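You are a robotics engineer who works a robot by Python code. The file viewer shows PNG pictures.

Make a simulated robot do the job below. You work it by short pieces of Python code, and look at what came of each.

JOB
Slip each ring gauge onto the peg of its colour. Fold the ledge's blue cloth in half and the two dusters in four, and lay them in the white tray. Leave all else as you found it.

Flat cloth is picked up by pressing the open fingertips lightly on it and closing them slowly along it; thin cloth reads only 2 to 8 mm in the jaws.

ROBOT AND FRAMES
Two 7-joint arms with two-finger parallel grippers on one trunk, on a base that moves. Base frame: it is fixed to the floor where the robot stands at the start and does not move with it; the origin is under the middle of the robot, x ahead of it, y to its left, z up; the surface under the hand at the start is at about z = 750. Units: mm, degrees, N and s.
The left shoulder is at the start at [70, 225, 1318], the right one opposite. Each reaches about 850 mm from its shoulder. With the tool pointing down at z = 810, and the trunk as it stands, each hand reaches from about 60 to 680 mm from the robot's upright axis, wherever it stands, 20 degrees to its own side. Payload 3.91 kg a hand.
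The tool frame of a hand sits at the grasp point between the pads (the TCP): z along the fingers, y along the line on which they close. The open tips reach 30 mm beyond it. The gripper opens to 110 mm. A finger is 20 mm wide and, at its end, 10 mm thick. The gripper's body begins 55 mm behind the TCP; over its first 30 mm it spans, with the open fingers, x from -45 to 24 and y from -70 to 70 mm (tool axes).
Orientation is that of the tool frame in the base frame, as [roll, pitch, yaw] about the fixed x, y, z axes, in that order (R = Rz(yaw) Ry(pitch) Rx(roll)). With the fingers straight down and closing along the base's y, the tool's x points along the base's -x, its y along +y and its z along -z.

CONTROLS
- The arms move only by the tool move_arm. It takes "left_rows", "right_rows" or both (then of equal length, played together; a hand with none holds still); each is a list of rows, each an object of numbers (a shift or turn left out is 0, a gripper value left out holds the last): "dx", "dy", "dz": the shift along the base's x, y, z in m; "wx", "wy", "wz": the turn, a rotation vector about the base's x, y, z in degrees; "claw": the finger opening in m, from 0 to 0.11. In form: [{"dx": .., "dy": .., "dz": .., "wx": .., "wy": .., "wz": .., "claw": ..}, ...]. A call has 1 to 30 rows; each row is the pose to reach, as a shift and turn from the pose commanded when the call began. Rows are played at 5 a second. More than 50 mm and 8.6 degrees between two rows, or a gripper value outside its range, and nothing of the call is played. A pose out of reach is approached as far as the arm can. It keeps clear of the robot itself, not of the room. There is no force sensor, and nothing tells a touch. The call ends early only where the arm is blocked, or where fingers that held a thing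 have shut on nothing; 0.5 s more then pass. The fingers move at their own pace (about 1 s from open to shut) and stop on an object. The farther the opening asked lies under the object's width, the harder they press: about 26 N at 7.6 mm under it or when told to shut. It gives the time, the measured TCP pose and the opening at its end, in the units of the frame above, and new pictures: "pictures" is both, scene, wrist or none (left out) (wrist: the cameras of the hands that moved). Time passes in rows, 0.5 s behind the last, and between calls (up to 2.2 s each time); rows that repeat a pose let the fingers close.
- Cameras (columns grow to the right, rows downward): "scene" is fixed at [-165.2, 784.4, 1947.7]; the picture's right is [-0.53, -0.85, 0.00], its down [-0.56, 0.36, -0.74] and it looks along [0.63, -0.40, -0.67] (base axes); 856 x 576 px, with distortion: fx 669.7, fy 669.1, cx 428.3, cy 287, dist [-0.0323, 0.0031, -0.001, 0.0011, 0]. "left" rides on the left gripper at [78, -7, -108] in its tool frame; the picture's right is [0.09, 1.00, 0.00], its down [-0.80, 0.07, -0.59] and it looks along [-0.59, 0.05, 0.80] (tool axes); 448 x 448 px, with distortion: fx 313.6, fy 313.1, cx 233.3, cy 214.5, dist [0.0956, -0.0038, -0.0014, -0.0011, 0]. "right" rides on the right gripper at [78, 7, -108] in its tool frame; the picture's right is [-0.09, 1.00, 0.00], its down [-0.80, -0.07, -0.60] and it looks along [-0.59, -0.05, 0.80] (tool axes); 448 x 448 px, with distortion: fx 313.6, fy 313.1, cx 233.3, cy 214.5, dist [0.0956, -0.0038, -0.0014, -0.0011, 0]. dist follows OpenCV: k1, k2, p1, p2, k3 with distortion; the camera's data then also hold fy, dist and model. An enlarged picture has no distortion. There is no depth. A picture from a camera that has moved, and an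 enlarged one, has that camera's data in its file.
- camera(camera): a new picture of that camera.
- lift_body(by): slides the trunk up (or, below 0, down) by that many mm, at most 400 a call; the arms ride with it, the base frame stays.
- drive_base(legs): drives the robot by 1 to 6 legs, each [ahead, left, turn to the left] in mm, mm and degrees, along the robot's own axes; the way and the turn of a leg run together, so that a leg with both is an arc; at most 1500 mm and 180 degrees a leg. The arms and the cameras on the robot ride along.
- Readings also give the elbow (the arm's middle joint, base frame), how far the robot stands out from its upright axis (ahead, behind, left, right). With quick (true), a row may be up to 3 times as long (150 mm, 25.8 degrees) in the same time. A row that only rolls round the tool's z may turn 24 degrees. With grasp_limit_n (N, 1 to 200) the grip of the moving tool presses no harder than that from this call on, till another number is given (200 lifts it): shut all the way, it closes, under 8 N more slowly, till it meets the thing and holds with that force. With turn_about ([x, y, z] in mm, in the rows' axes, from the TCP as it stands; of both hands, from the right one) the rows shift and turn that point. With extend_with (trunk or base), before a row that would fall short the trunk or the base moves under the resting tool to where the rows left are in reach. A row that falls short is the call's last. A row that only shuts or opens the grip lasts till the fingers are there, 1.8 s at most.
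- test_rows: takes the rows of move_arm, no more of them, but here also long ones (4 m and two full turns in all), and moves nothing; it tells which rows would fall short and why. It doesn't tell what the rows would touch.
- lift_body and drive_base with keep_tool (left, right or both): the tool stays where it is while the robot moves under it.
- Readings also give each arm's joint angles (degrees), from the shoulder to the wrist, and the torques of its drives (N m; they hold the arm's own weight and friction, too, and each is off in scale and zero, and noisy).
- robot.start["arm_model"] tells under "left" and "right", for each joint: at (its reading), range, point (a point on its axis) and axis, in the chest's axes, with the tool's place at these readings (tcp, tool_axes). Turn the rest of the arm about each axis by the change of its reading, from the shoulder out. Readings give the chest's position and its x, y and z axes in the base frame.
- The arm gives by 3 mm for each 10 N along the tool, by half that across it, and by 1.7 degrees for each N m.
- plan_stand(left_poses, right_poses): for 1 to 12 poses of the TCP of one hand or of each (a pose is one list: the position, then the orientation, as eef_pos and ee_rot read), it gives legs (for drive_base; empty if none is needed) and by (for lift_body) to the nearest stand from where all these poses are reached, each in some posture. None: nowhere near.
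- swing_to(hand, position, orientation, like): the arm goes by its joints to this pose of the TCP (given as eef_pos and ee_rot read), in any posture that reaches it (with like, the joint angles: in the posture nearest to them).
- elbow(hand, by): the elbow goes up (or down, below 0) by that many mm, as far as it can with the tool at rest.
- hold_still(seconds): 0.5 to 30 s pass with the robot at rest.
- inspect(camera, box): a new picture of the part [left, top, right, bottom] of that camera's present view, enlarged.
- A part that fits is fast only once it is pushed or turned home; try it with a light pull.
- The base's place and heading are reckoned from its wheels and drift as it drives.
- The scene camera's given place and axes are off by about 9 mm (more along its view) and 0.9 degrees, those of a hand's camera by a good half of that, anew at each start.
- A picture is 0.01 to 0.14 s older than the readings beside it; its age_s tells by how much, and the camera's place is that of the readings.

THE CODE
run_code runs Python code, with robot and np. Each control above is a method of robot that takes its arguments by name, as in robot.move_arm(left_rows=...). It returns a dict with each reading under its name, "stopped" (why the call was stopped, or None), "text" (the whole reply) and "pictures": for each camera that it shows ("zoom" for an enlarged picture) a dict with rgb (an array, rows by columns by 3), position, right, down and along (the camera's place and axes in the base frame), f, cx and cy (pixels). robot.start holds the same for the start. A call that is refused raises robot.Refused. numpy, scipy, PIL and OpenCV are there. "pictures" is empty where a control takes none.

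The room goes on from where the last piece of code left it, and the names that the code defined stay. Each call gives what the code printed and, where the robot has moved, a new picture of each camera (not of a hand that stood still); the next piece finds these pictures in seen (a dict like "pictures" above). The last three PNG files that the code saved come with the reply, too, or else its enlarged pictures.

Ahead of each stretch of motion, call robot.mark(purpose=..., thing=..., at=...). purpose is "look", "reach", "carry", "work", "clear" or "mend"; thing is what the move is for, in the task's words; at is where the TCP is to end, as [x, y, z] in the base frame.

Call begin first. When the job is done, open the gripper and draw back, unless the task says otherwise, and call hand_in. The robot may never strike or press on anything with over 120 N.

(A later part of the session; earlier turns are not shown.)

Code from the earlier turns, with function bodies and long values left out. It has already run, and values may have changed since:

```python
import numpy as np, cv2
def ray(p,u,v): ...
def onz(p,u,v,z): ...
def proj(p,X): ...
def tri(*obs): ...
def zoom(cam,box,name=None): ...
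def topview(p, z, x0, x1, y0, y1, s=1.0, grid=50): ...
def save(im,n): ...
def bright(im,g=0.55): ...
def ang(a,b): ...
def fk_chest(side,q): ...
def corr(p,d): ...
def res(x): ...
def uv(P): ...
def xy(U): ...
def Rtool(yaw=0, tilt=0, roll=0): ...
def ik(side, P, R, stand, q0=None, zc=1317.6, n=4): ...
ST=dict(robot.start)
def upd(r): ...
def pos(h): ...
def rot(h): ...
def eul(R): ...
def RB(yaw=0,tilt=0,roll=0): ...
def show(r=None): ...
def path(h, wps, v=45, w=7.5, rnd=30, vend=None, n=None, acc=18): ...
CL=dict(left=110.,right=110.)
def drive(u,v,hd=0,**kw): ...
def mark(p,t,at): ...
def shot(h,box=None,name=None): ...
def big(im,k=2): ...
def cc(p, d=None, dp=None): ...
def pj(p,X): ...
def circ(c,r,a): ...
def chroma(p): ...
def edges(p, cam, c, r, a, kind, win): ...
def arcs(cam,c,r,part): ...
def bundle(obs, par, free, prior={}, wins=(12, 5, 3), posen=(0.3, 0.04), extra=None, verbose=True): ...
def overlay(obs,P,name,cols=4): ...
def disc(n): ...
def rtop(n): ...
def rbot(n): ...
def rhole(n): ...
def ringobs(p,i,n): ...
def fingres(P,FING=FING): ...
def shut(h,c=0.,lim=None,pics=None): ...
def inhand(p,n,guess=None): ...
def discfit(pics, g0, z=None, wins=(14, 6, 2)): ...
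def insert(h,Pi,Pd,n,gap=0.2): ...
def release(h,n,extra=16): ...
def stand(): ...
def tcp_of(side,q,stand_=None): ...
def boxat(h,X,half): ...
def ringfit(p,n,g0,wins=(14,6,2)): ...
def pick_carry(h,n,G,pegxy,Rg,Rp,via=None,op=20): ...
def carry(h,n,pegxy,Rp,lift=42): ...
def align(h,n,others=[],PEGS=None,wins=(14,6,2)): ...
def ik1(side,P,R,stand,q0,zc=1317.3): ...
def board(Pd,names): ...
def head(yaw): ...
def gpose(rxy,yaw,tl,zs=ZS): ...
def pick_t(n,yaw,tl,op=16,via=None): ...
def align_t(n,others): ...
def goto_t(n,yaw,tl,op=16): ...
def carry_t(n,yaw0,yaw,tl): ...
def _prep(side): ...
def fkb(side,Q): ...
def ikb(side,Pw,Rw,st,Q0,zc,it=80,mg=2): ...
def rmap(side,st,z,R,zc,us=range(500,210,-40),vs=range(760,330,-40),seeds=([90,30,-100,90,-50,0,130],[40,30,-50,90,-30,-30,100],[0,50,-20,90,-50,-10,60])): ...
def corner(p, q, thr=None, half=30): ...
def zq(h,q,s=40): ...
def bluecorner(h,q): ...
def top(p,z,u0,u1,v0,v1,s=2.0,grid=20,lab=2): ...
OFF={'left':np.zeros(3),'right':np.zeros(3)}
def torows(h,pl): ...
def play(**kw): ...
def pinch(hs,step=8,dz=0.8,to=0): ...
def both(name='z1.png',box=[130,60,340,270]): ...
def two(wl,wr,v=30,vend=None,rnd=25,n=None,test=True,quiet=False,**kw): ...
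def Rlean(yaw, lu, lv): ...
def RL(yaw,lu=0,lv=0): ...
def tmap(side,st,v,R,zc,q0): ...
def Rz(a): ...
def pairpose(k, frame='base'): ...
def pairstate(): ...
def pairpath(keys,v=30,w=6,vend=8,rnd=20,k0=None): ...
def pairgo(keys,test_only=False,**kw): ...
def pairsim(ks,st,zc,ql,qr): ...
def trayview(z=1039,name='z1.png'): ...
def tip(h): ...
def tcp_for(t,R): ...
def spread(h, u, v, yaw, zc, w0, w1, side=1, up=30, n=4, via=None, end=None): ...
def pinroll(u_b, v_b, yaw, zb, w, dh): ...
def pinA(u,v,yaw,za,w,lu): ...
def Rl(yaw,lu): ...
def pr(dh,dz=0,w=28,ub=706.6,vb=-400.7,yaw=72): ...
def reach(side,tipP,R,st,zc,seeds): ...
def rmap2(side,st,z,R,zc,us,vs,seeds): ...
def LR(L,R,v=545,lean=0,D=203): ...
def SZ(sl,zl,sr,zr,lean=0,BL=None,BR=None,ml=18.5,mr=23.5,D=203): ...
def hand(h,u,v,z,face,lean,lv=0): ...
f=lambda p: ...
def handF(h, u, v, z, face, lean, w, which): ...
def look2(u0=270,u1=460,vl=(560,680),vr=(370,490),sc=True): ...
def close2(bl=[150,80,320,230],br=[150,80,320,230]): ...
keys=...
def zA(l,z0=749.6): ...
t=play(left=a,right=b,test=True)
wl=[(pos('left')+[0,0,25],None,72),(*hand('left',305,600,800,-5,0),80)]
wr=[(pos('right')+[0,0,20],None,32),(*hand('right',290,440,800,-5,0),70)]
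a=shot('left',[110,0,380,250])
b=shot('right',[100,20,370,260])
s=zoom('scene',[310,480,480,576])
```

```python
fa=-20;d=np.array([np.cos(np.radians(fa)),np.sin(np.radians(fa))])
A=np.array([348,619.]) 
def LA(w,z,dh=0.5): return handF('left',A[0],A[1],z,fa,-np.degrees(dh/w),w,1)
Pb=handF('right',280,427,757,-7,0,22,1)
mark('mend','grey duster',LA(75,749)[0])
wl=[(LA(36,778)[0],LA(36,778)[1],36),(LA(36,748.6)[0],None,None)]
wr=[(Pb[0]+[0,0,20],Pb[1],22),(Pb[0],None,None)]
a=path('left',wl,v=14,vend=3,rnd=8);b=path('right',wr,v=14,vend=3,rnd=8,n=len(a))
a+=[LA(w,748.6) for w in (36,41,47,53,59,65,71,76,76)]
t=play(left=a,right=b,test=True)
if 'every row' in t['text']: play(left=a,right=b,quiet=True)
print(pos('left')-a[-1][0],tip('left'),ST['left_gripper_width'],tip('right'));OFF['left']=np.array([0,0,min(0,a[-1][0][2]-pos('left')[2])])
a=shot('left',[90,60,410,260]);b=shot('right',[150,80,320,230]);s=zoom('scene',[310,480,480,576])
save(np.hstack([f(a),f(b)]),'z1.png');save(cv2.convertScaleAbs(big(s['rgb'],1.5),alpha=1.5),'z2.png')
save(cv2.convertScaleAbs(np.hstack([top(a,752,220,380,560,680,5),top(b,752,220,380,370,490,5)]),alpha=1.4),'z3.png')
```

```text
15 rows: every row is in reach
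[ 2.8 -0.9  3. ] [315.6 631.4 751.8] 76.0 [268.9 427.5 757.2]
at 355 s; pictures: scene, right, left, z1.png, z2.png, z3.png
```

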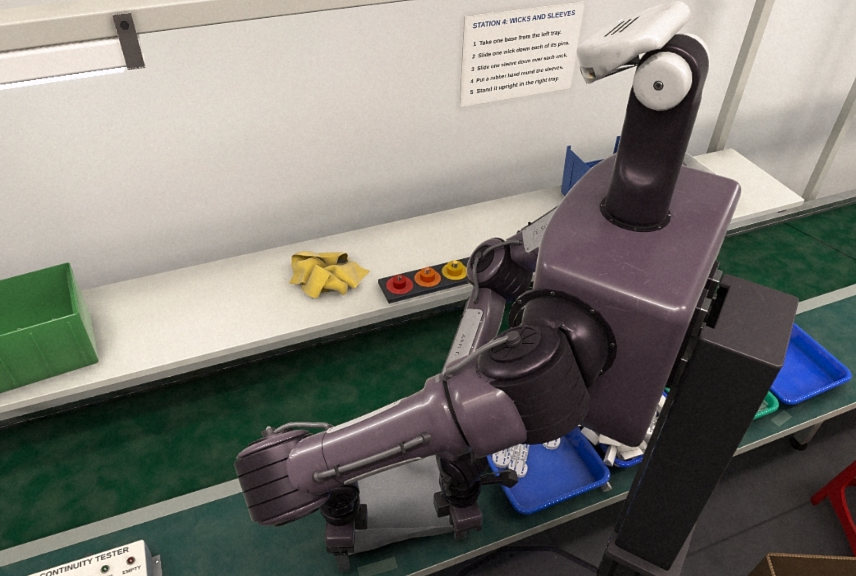

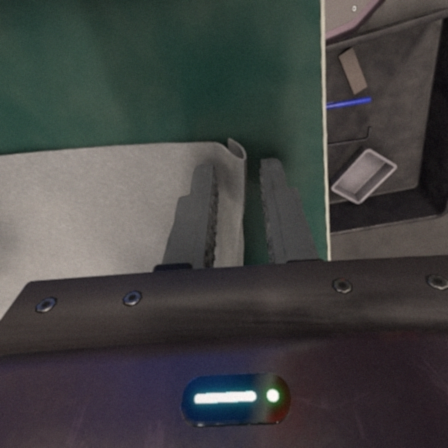

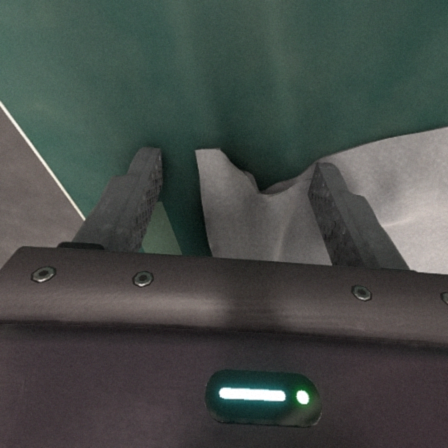

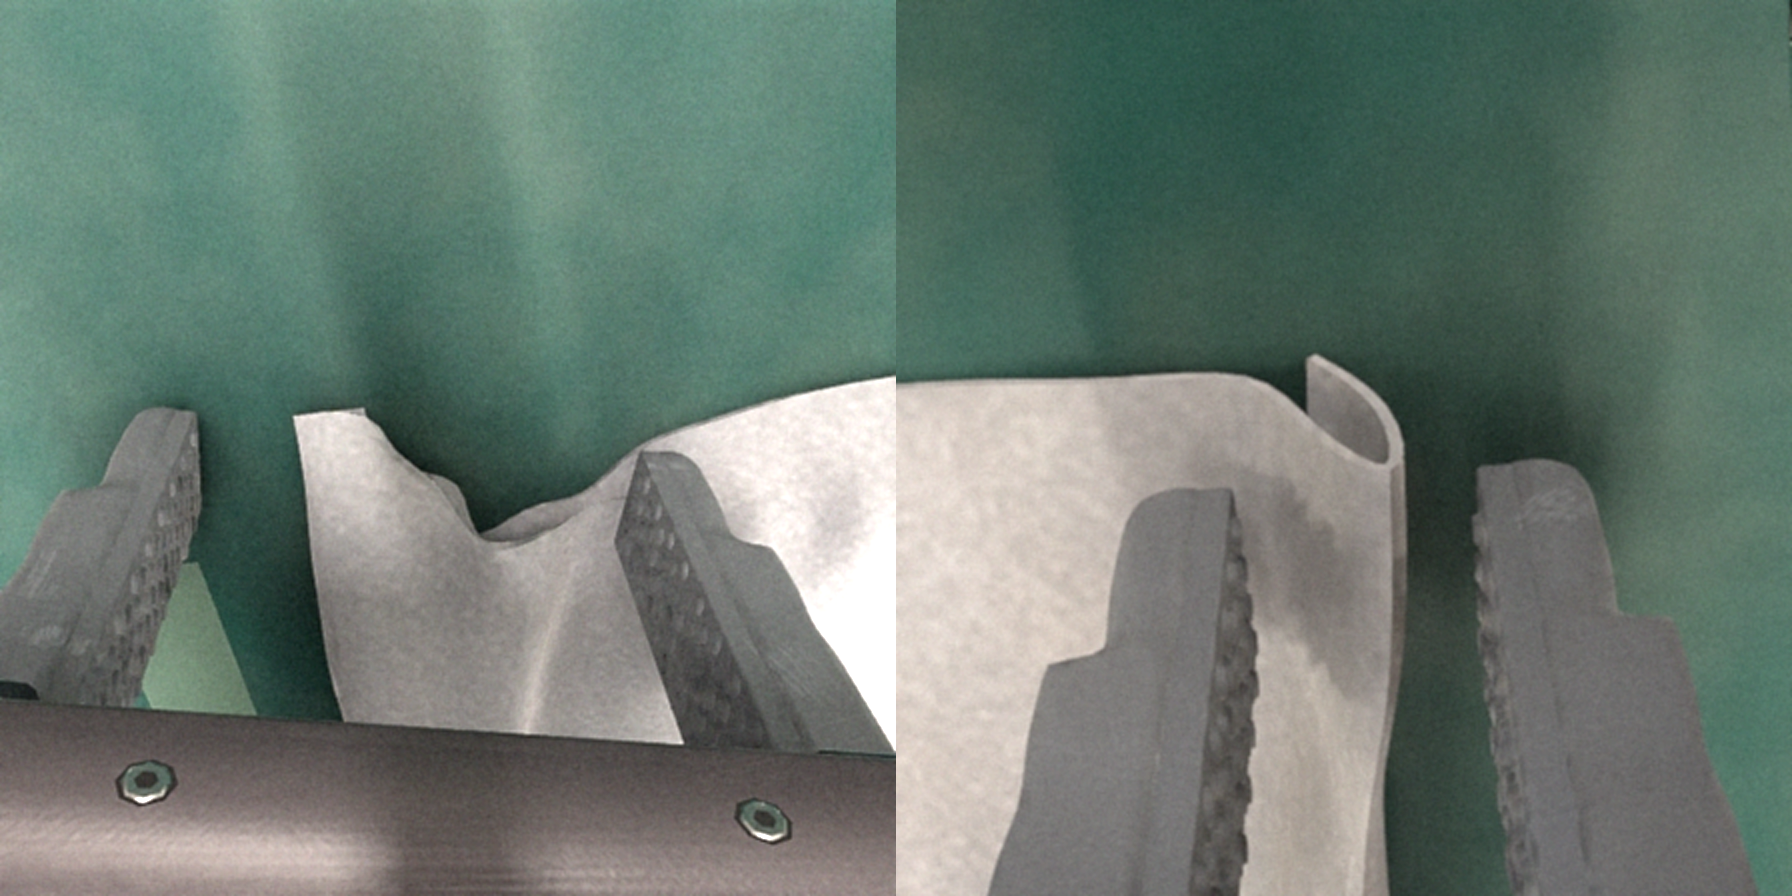

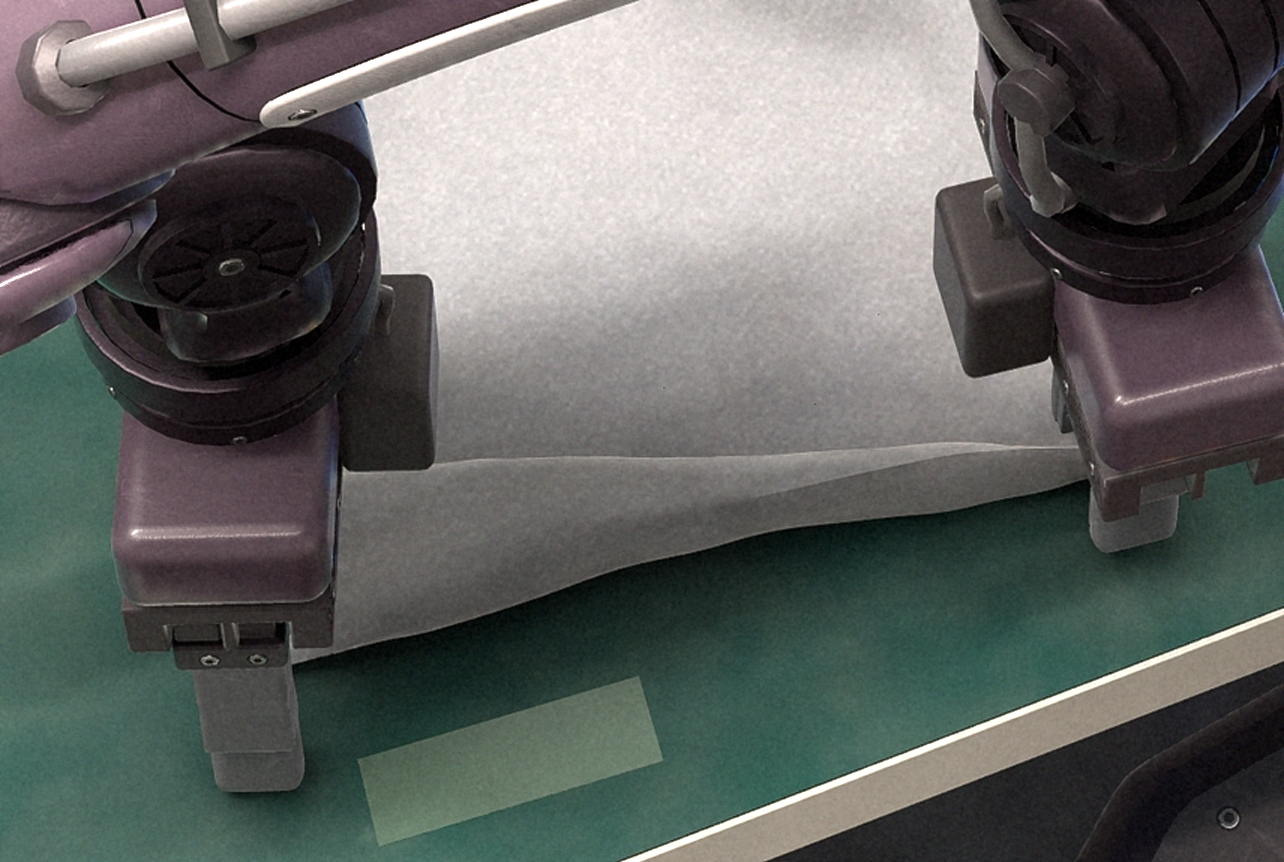

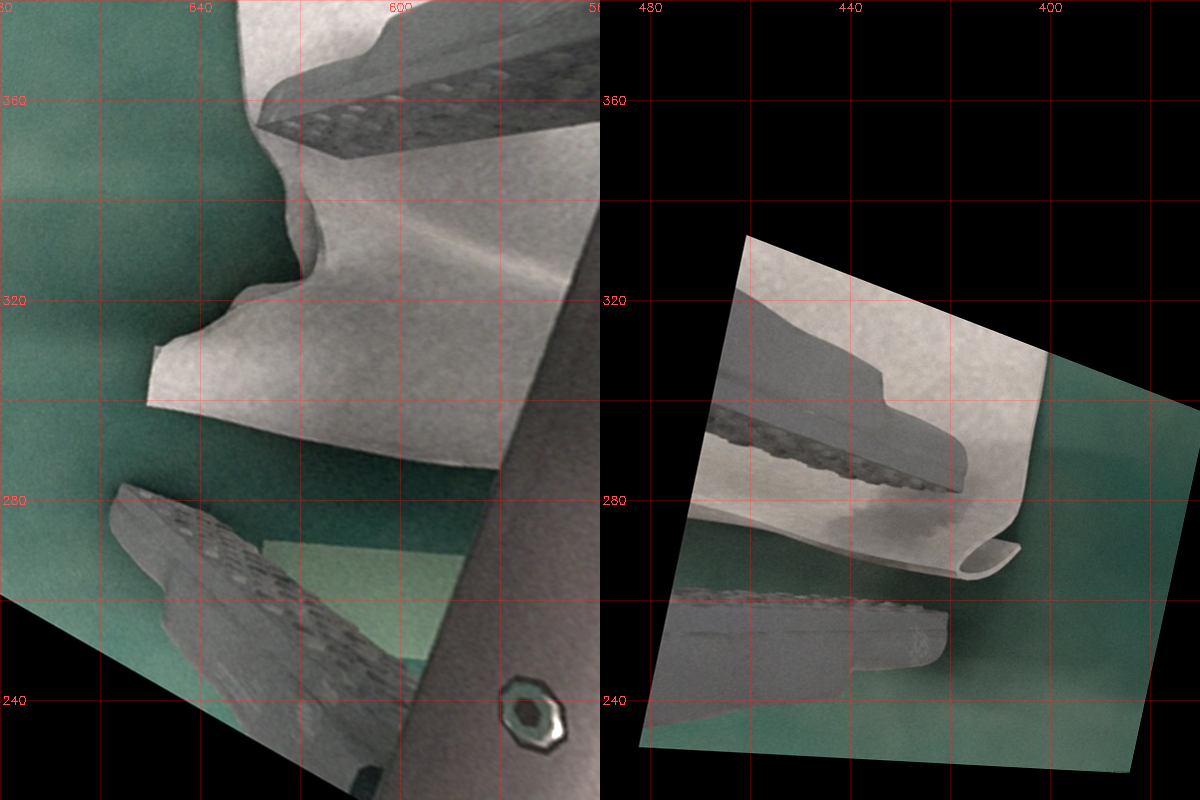

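```python
def zl(l,z0=749.4): return z0+10*np.sin(np.radians(abs(l)))
def HR(u,z,l,c): return (*hand('right',u,427.5,z,-7,l),c)
b=[HR(269,757,0,16),HR(269,757,0,10),HR(269,757.2,0,4),HR(269,757.4,0,0),HR(269,757.7,-0.5,0),HR(269,758,-1,0),HR(267,761,-7,0),HR(263,764,-14,0),HR(260,765,-21,0),HR(259,762,-26,0),HR(262,759,-26,0),HR(267,757,-24,0),HR(272,755,-17,0),HR(275,753,-10,0)]
def LO(u,v,z,l=10,w=30,fa=-10): return handF('left',u,v,z,fa,l,w,-1)
P=pos('left')
wl=[(P+[0,0,22],None,70),(LO(305,613,778)[0],LO(305,613,778)[1],30),(LO(305,613,zl(10,748.6))[0],None,None)]
a=path('left',wl,v=16,vend=3,rnd=8,n=8)
a+=[LO(305-40*s_,613+5*s_,zl(10,748.6)) for s_ in (0,0.15,0.4,0.7,0.92,1)]
print(len(a),len(b))
mark('mend','grey duster',a[-1][0])
t=play(left=a,right=b,test=True)
if 'every row' in t['text']: play(left=a,right=b,quiet=True)
print(pos('left')-a[-1][0],tip('left'),ST['right_gripper_width'],tip('right'));OFF['left']=np.array([0,0,min(0,a[-1][0][2]-pos('left')[2])])
def look3():
    a=shot('left',[110,40,448,260]);b=shot('right',[120,70,330,240]);s=zoom('scene',[310,470,490,576])
    save(np.hstack([f(a),f(b)]),'z1.png');save(cv2.convertScaleAbs(big(s['rgb'],1.5),alpha=1.5),'z2.png')
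    save(cv2.convertScaleAbs(np.hstack([top(a,752,220,380,560,680,5),top(b,752,220,380,370,490,5)]),alpha=1.4),'z3.png');return a,b
look3();
```

```text
14 14
14 rows: every row is in reach
[ 1.5 -0.5  2.6] [281.  615.2 755.5] 3.5 [269.4 428.4 756.6]
at 358 s; pictures: scene, right, left, z1.png, z2.png, z3.png
```

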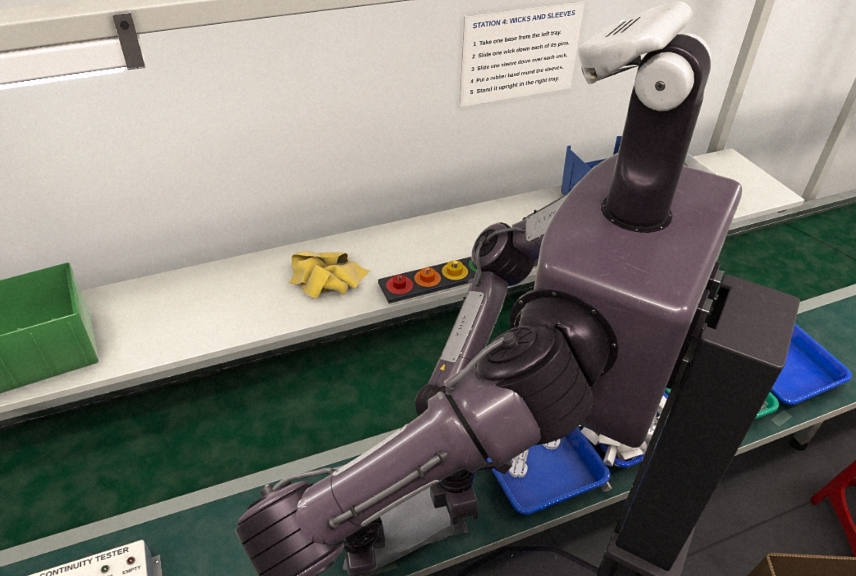

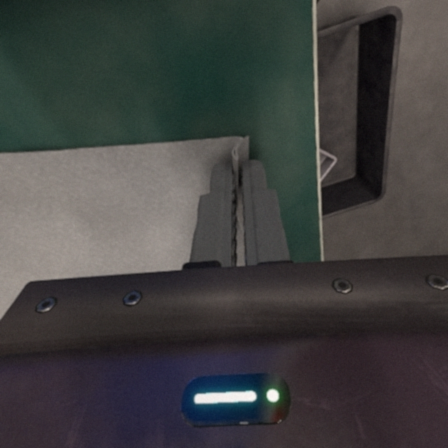

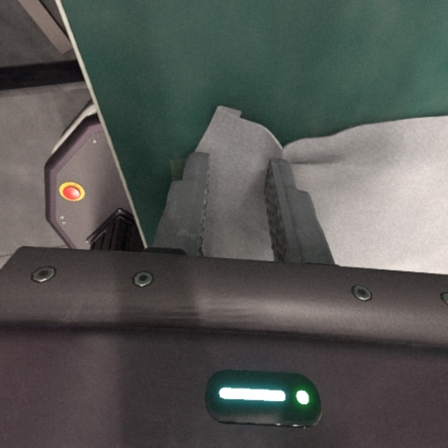

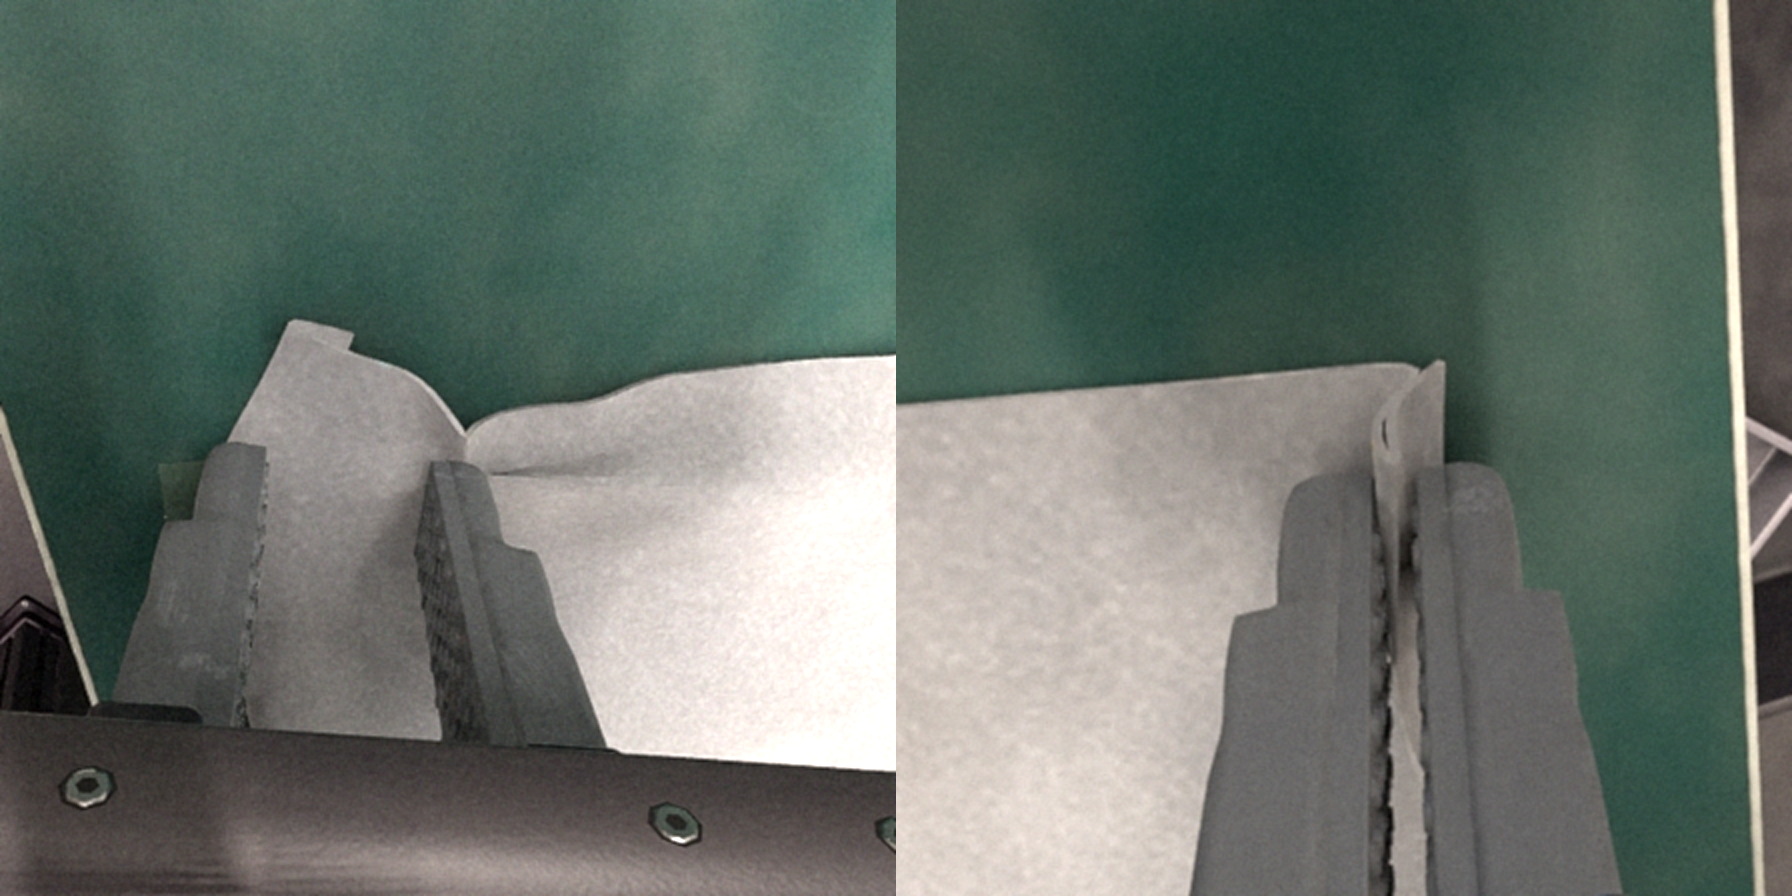

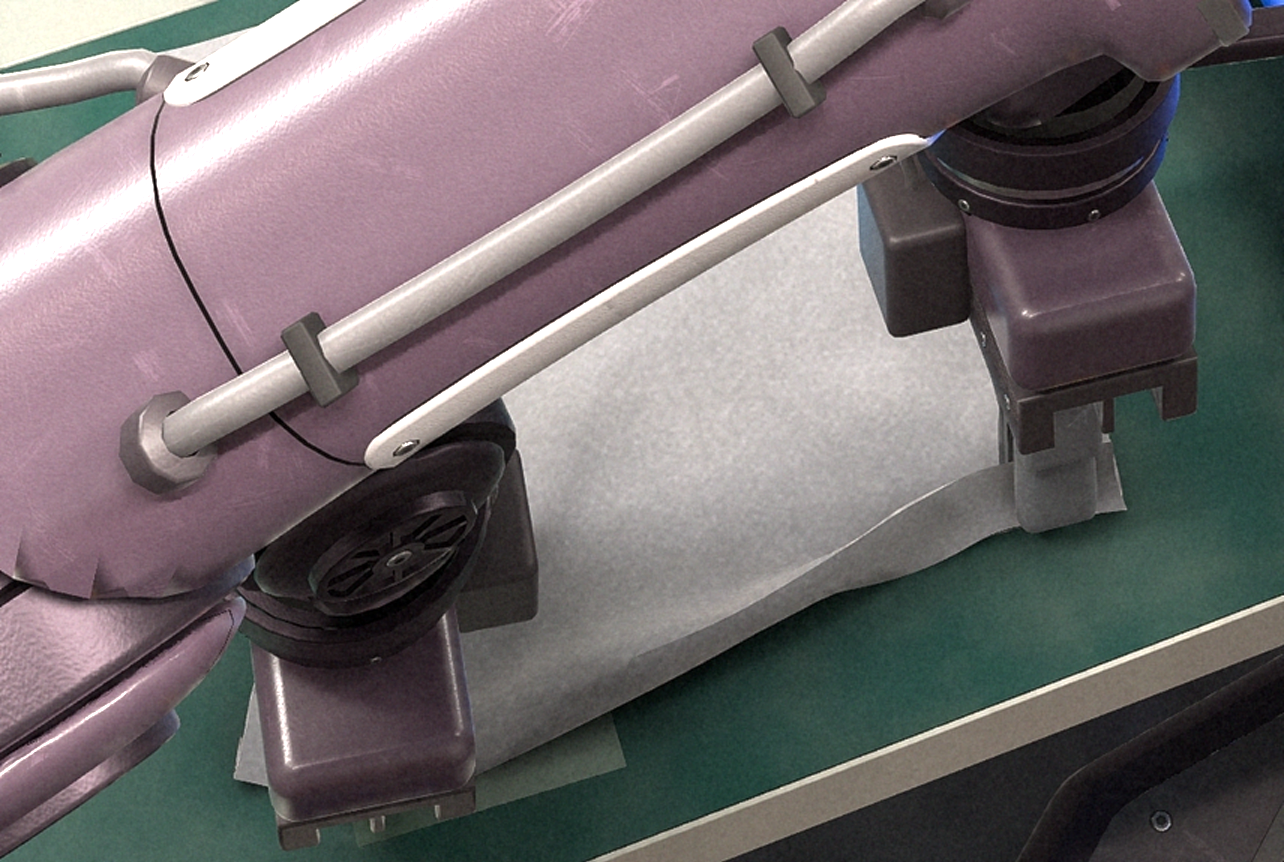

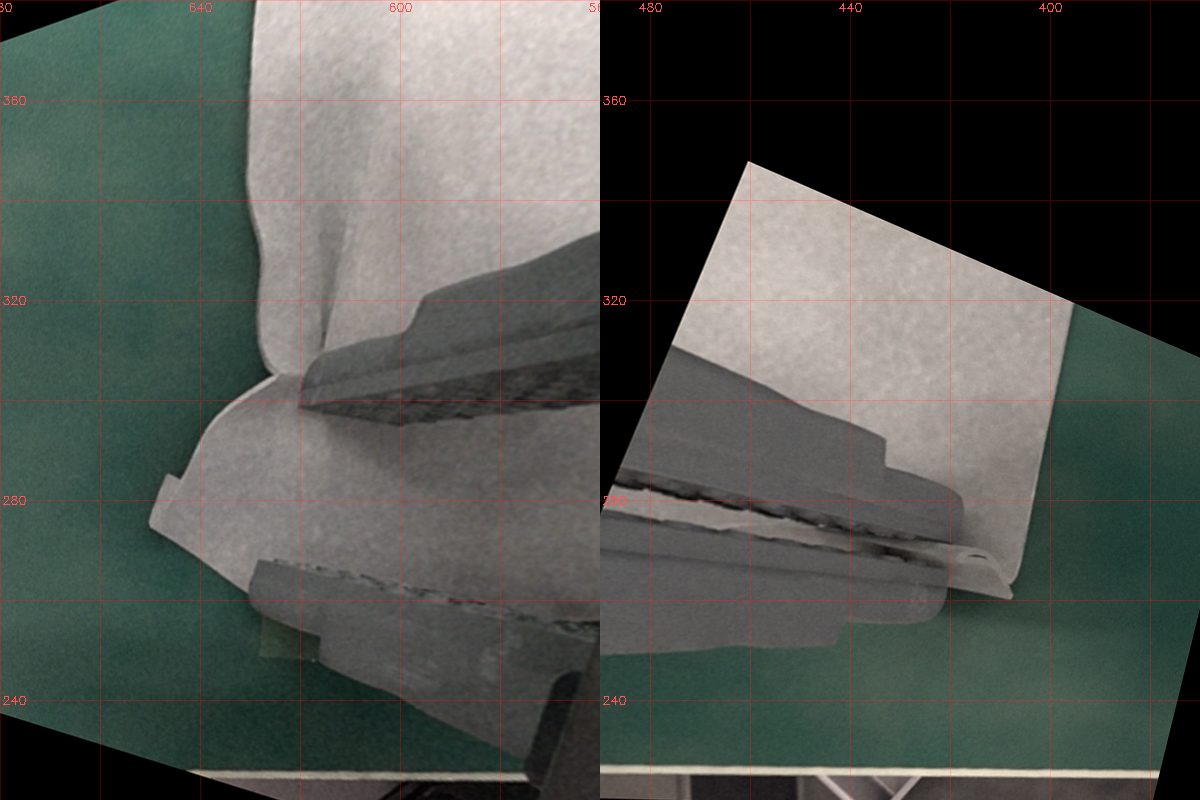

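```python
OFF['right']=np.array([0,0,0.])
tr_=tip('right');print(tr_)
b=[HR(267,759,-16,0),HR(263,760.5,-20,0),HR(260,759,-20,0),HR(260,755,-14,0),HR(261,752,-6,0),HR(261,749.6,0,0),HR(261,749.2,0.5,0)]
b+=[handF('right',262.5,427.3,749.2,-7,0.6,w,1) for w in (8,13,18,22,22)]
piv=np.array([264,608.]);a=[]
for s_ in (0,0.1,0.25,0.42,0.6,0.77,0.92,1,1,1,1,1):
    an=26*s_;c=piv+Rz(an)[:2,:2]@(np.array([266.,617.5])-piv)+np.array([-5,0])*s_
    a.append(LO(c[0],c[1],zl(10,748.6),fa=-10+an))
t=play(left=a,right=b,test=True)
if 'every row' in t['text']: play(left=a,right=b,quiet=True)
for h,p in (('left',a),('right',b)):
    print(h,pos(h)-p[-1][0],tip(h),ST[h+'_gripper_width']);OFF[h]=np.array([0,0,min(0,p[-1][0][2]-pos(h)[2])])
look3();
```

```text
[269.4 428.4 756.6]
12 rows: every row is in reach
left [0.3 2.5 2.5] [270.6 624.  755.4] 28.8
right [5.6 3.7 2. ] [257.3 433.4 751.1] 22.2
at 361 s; pictures: scene, right, left, z1.png, z2.png, z3.png
```

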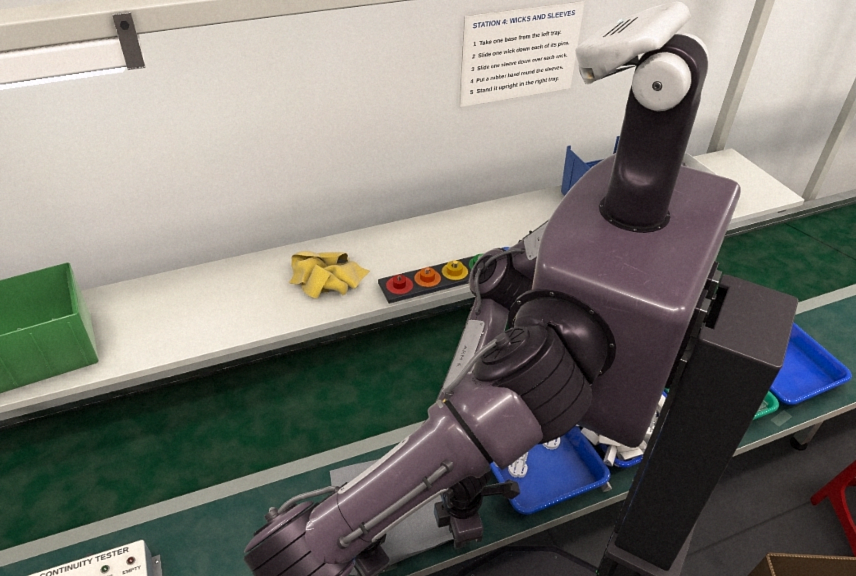

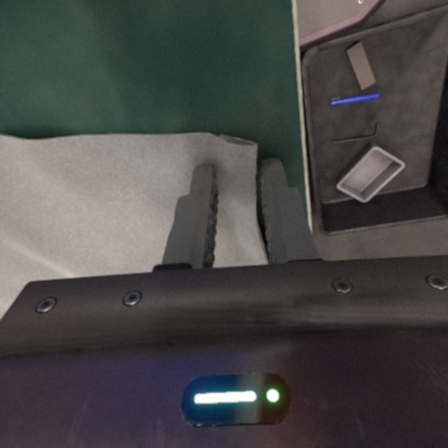

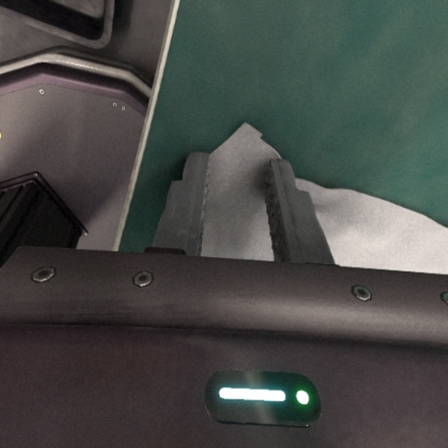

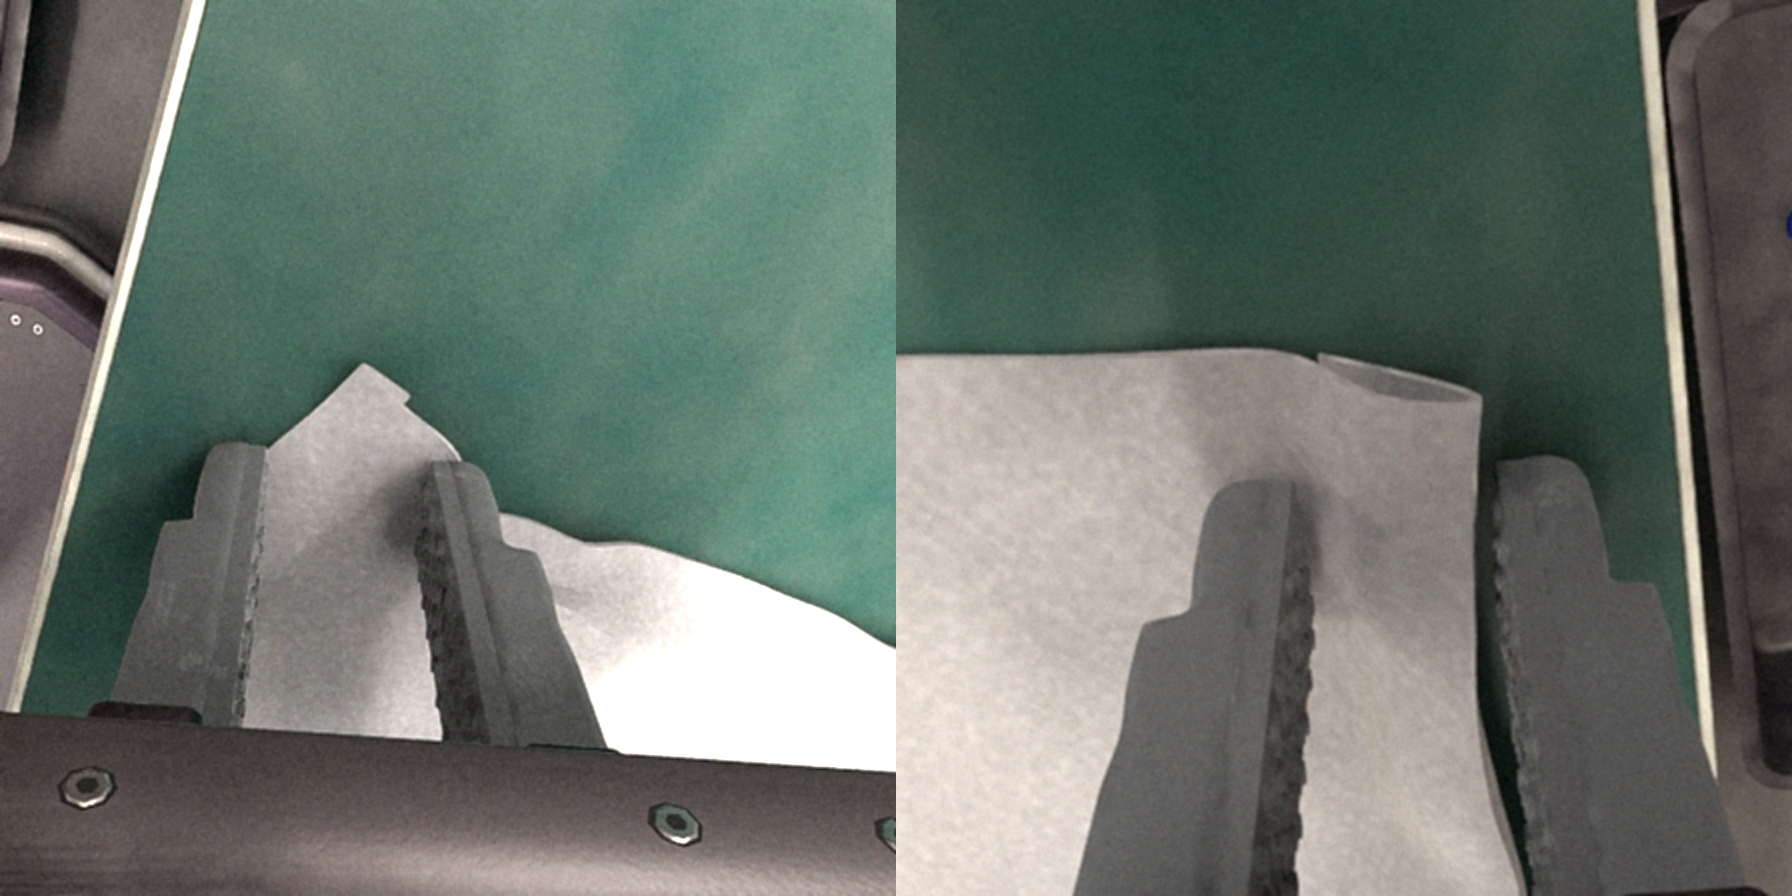

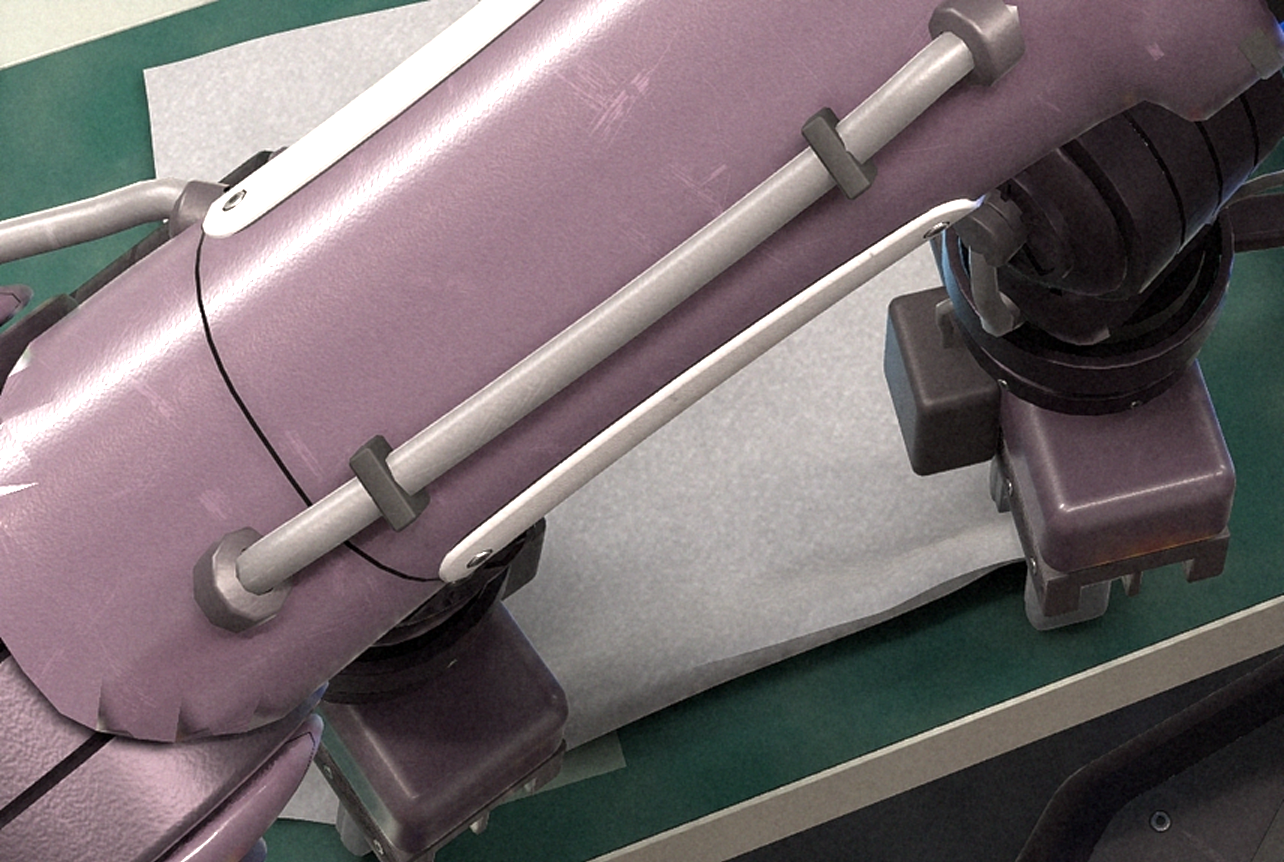

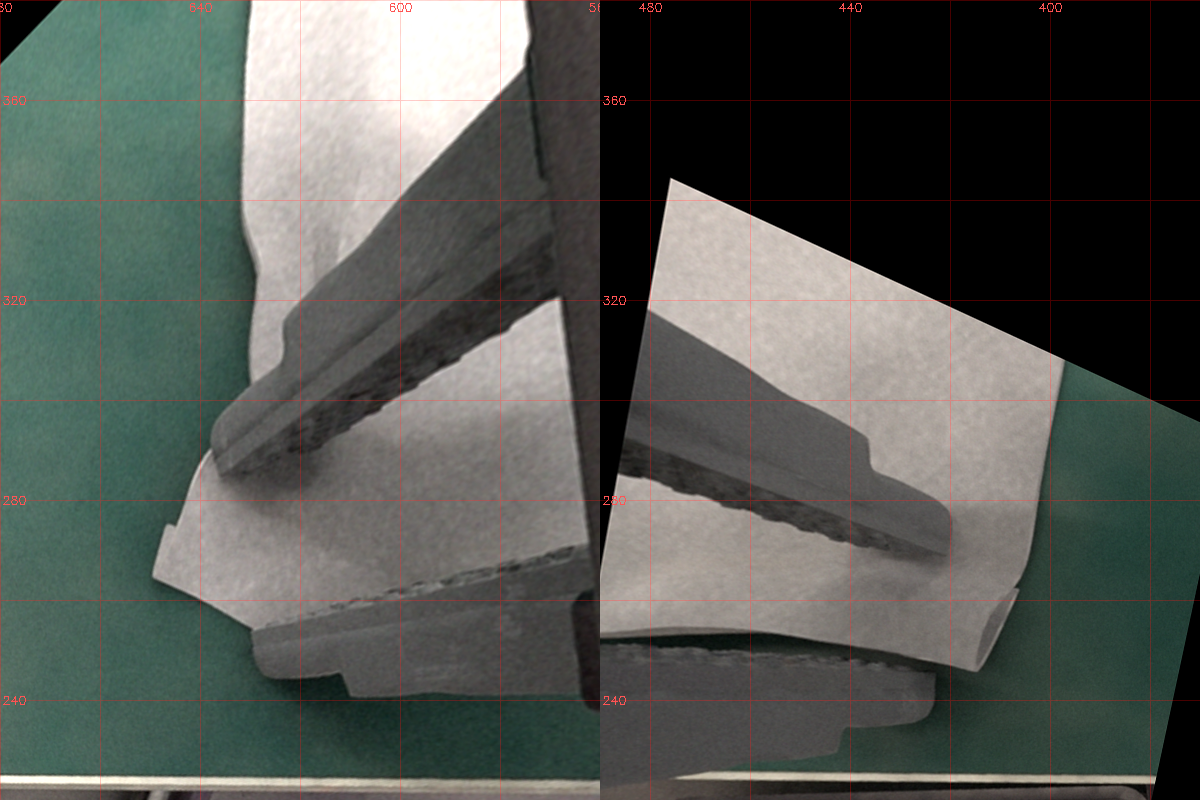

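```python
s=zoom('scene',[310,450,400,510]);save(s['rgb'],'z1.png')
sz=zoom('scene',[310,470,490,576]);print(uv(onz(cc(sz),145/1.5,70/1.5,751)))
wl=[(pos('left')+[0,0,25],None,30),(*hand('left',455,612,790,-3,0),28)]
wr=[(pos('right')+[0,0,25],None,24),(*hand('right',452,400,790,-5,0),28)]
mark('reach','grey duster',wr[-1][0])
two(wl,wr,v=36,vend=8,rnd=20,quiet=True)
a=shot('left',[110,20,380,260]);b=shot('right',[100,20,370,260])
save(np.hstack([f(a),f(b)]),'z1.png')
save(cv2.convertScaleAbs(np.hstack([top(a,751,380,520,540,680,6,grid=10),top(b,751,380,520,340,480,6,grid=10)]),alpha=1.2),'z3.png')
```

```text
[481.7 619.  751. ]
8 rows: every row is in reach
at 363 s; pictures: scene, right, left, z1.png, z3.png
```

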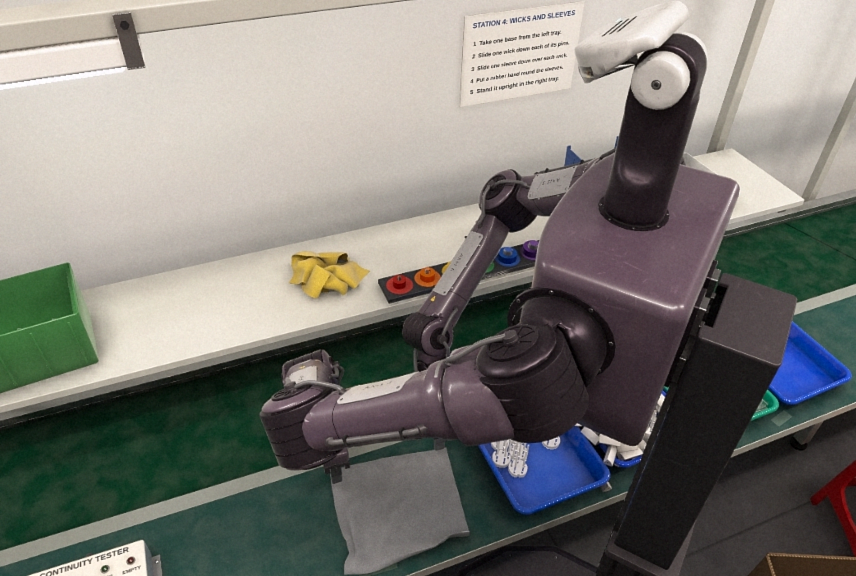

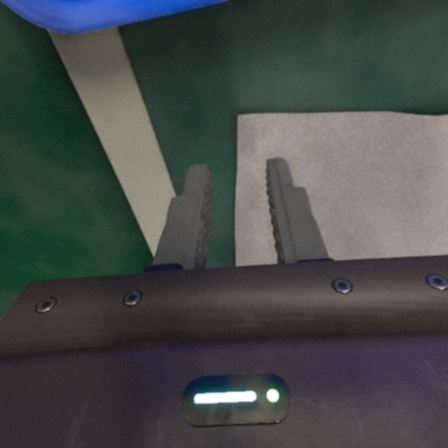

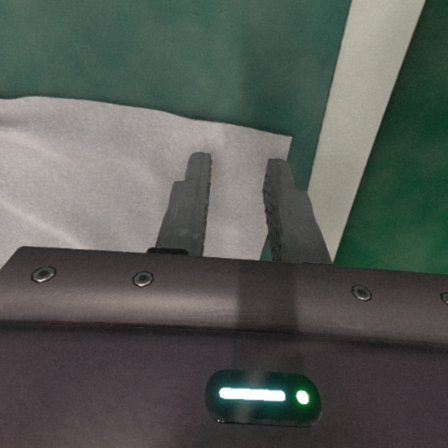

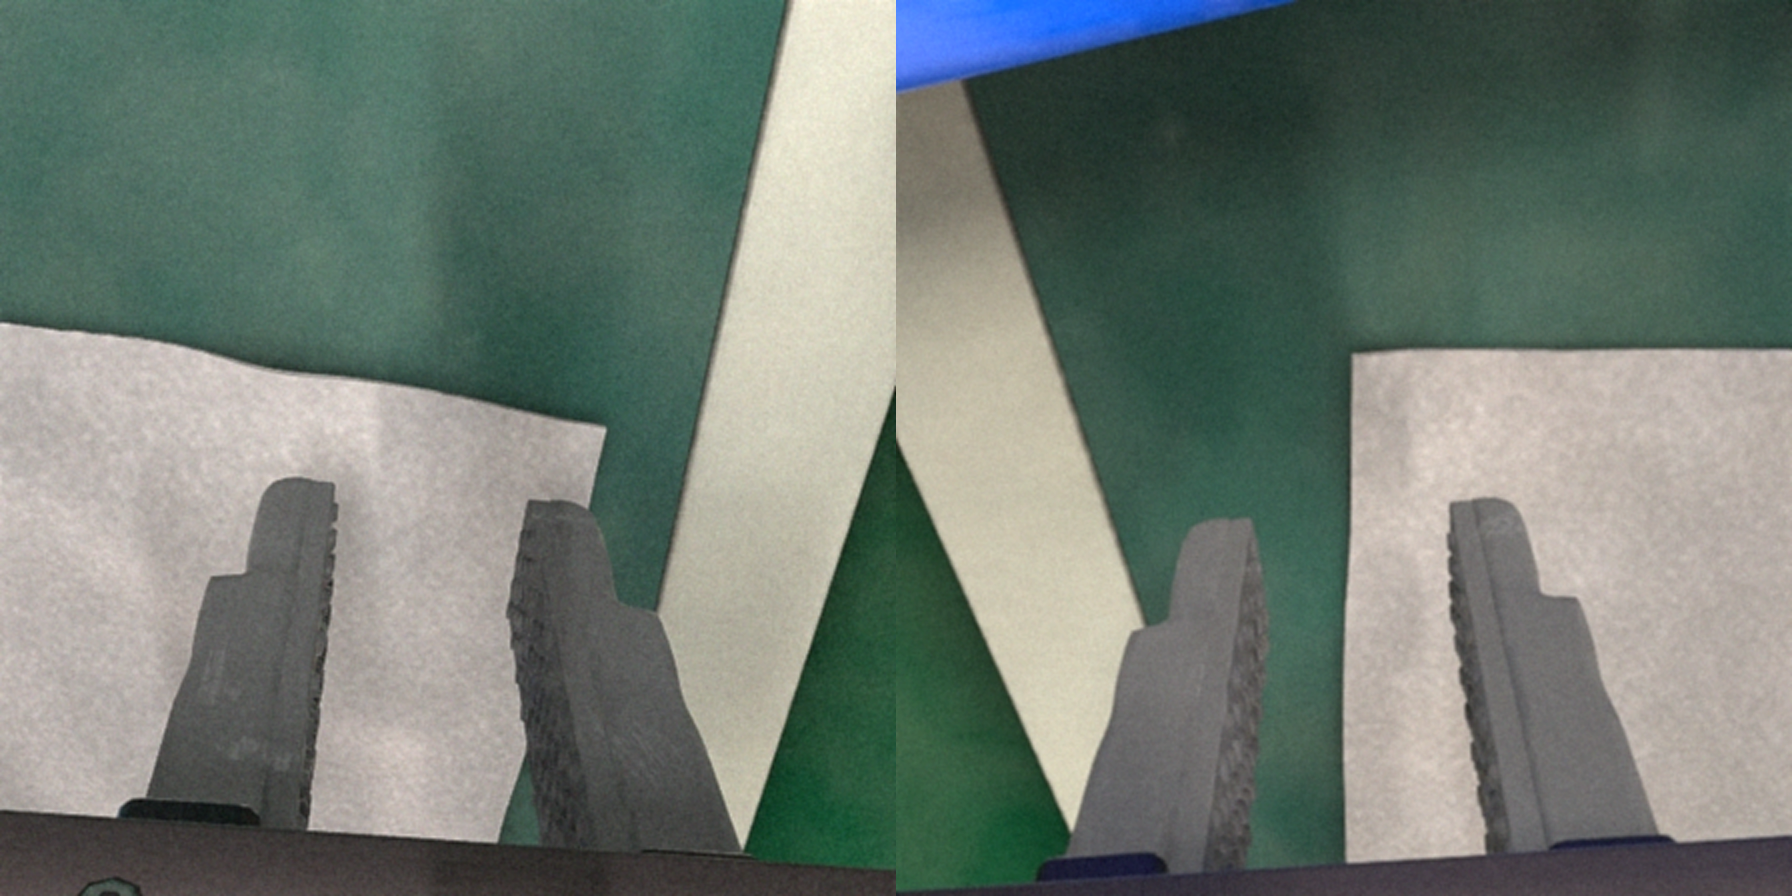

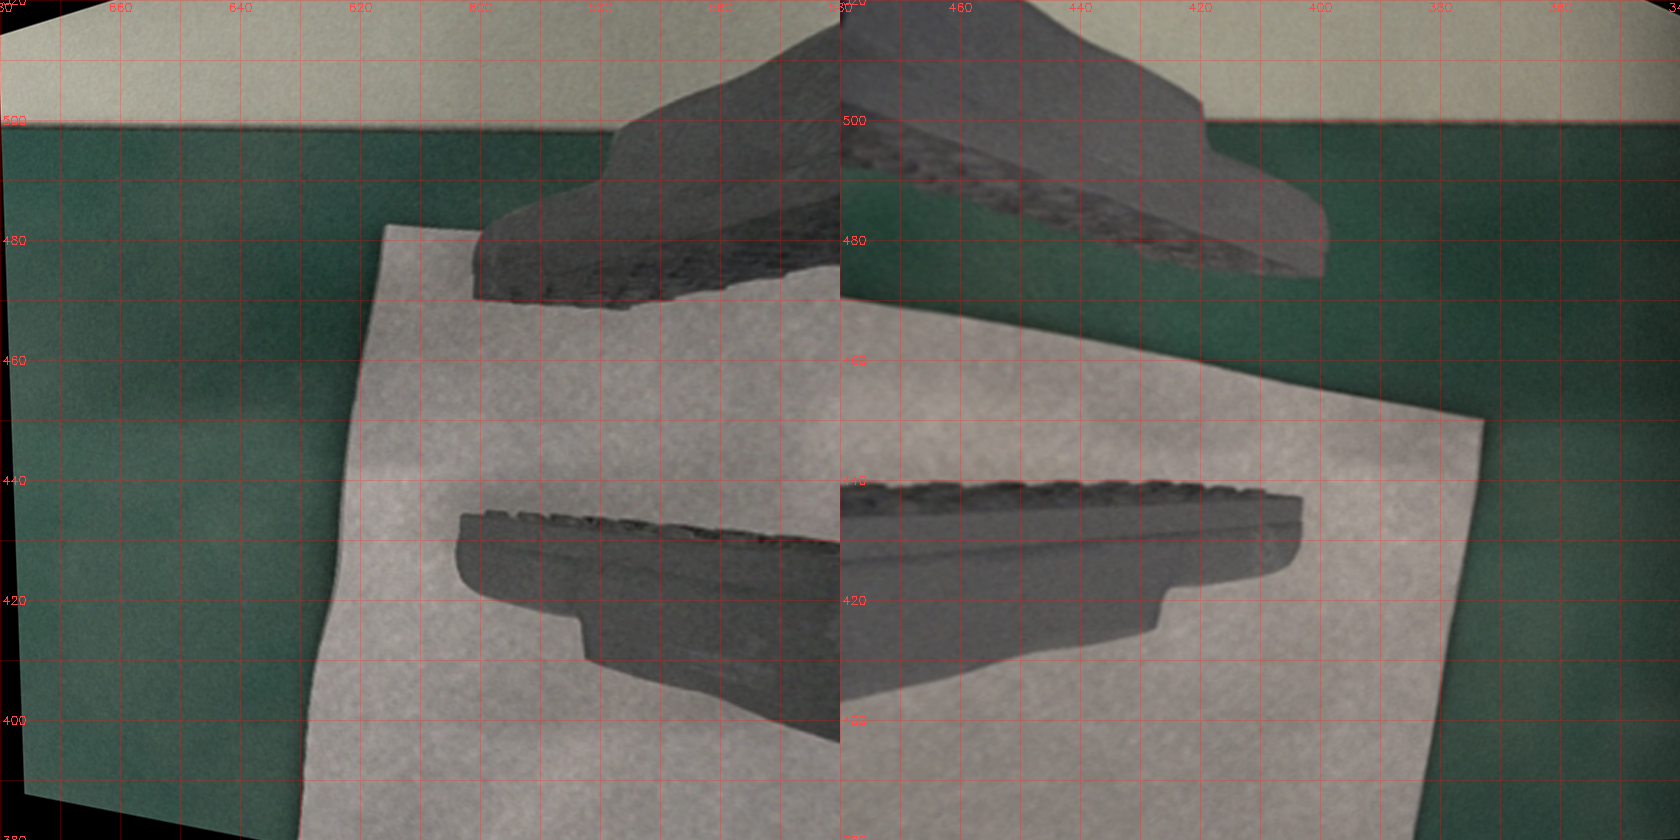

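```python
print(CL, tip('left'),tip('right'))
a=shot('left');b=shot('right');s=zoom('scene',[290,420,510,576])
save(np.hstack([f(a),f(b)]),'z1.png');save(cv2.convertScaleAbs(big(s['rgb'],1.5),alpha=1.5),'z2.png')
save(cv2.convertScaleAbs(np.hstack([top(a,752,400,520,550,670,5),top(b,752,400,520,340,460,5)]),alpha=1.4),'z3.png')
```

```text
{'left': 28.0, 'right': 28.0} [450.6 609.9 789.1] [452.3 395.1 786.4]
at 363 s; pictures: z1.png, z2.png, z3.png
```

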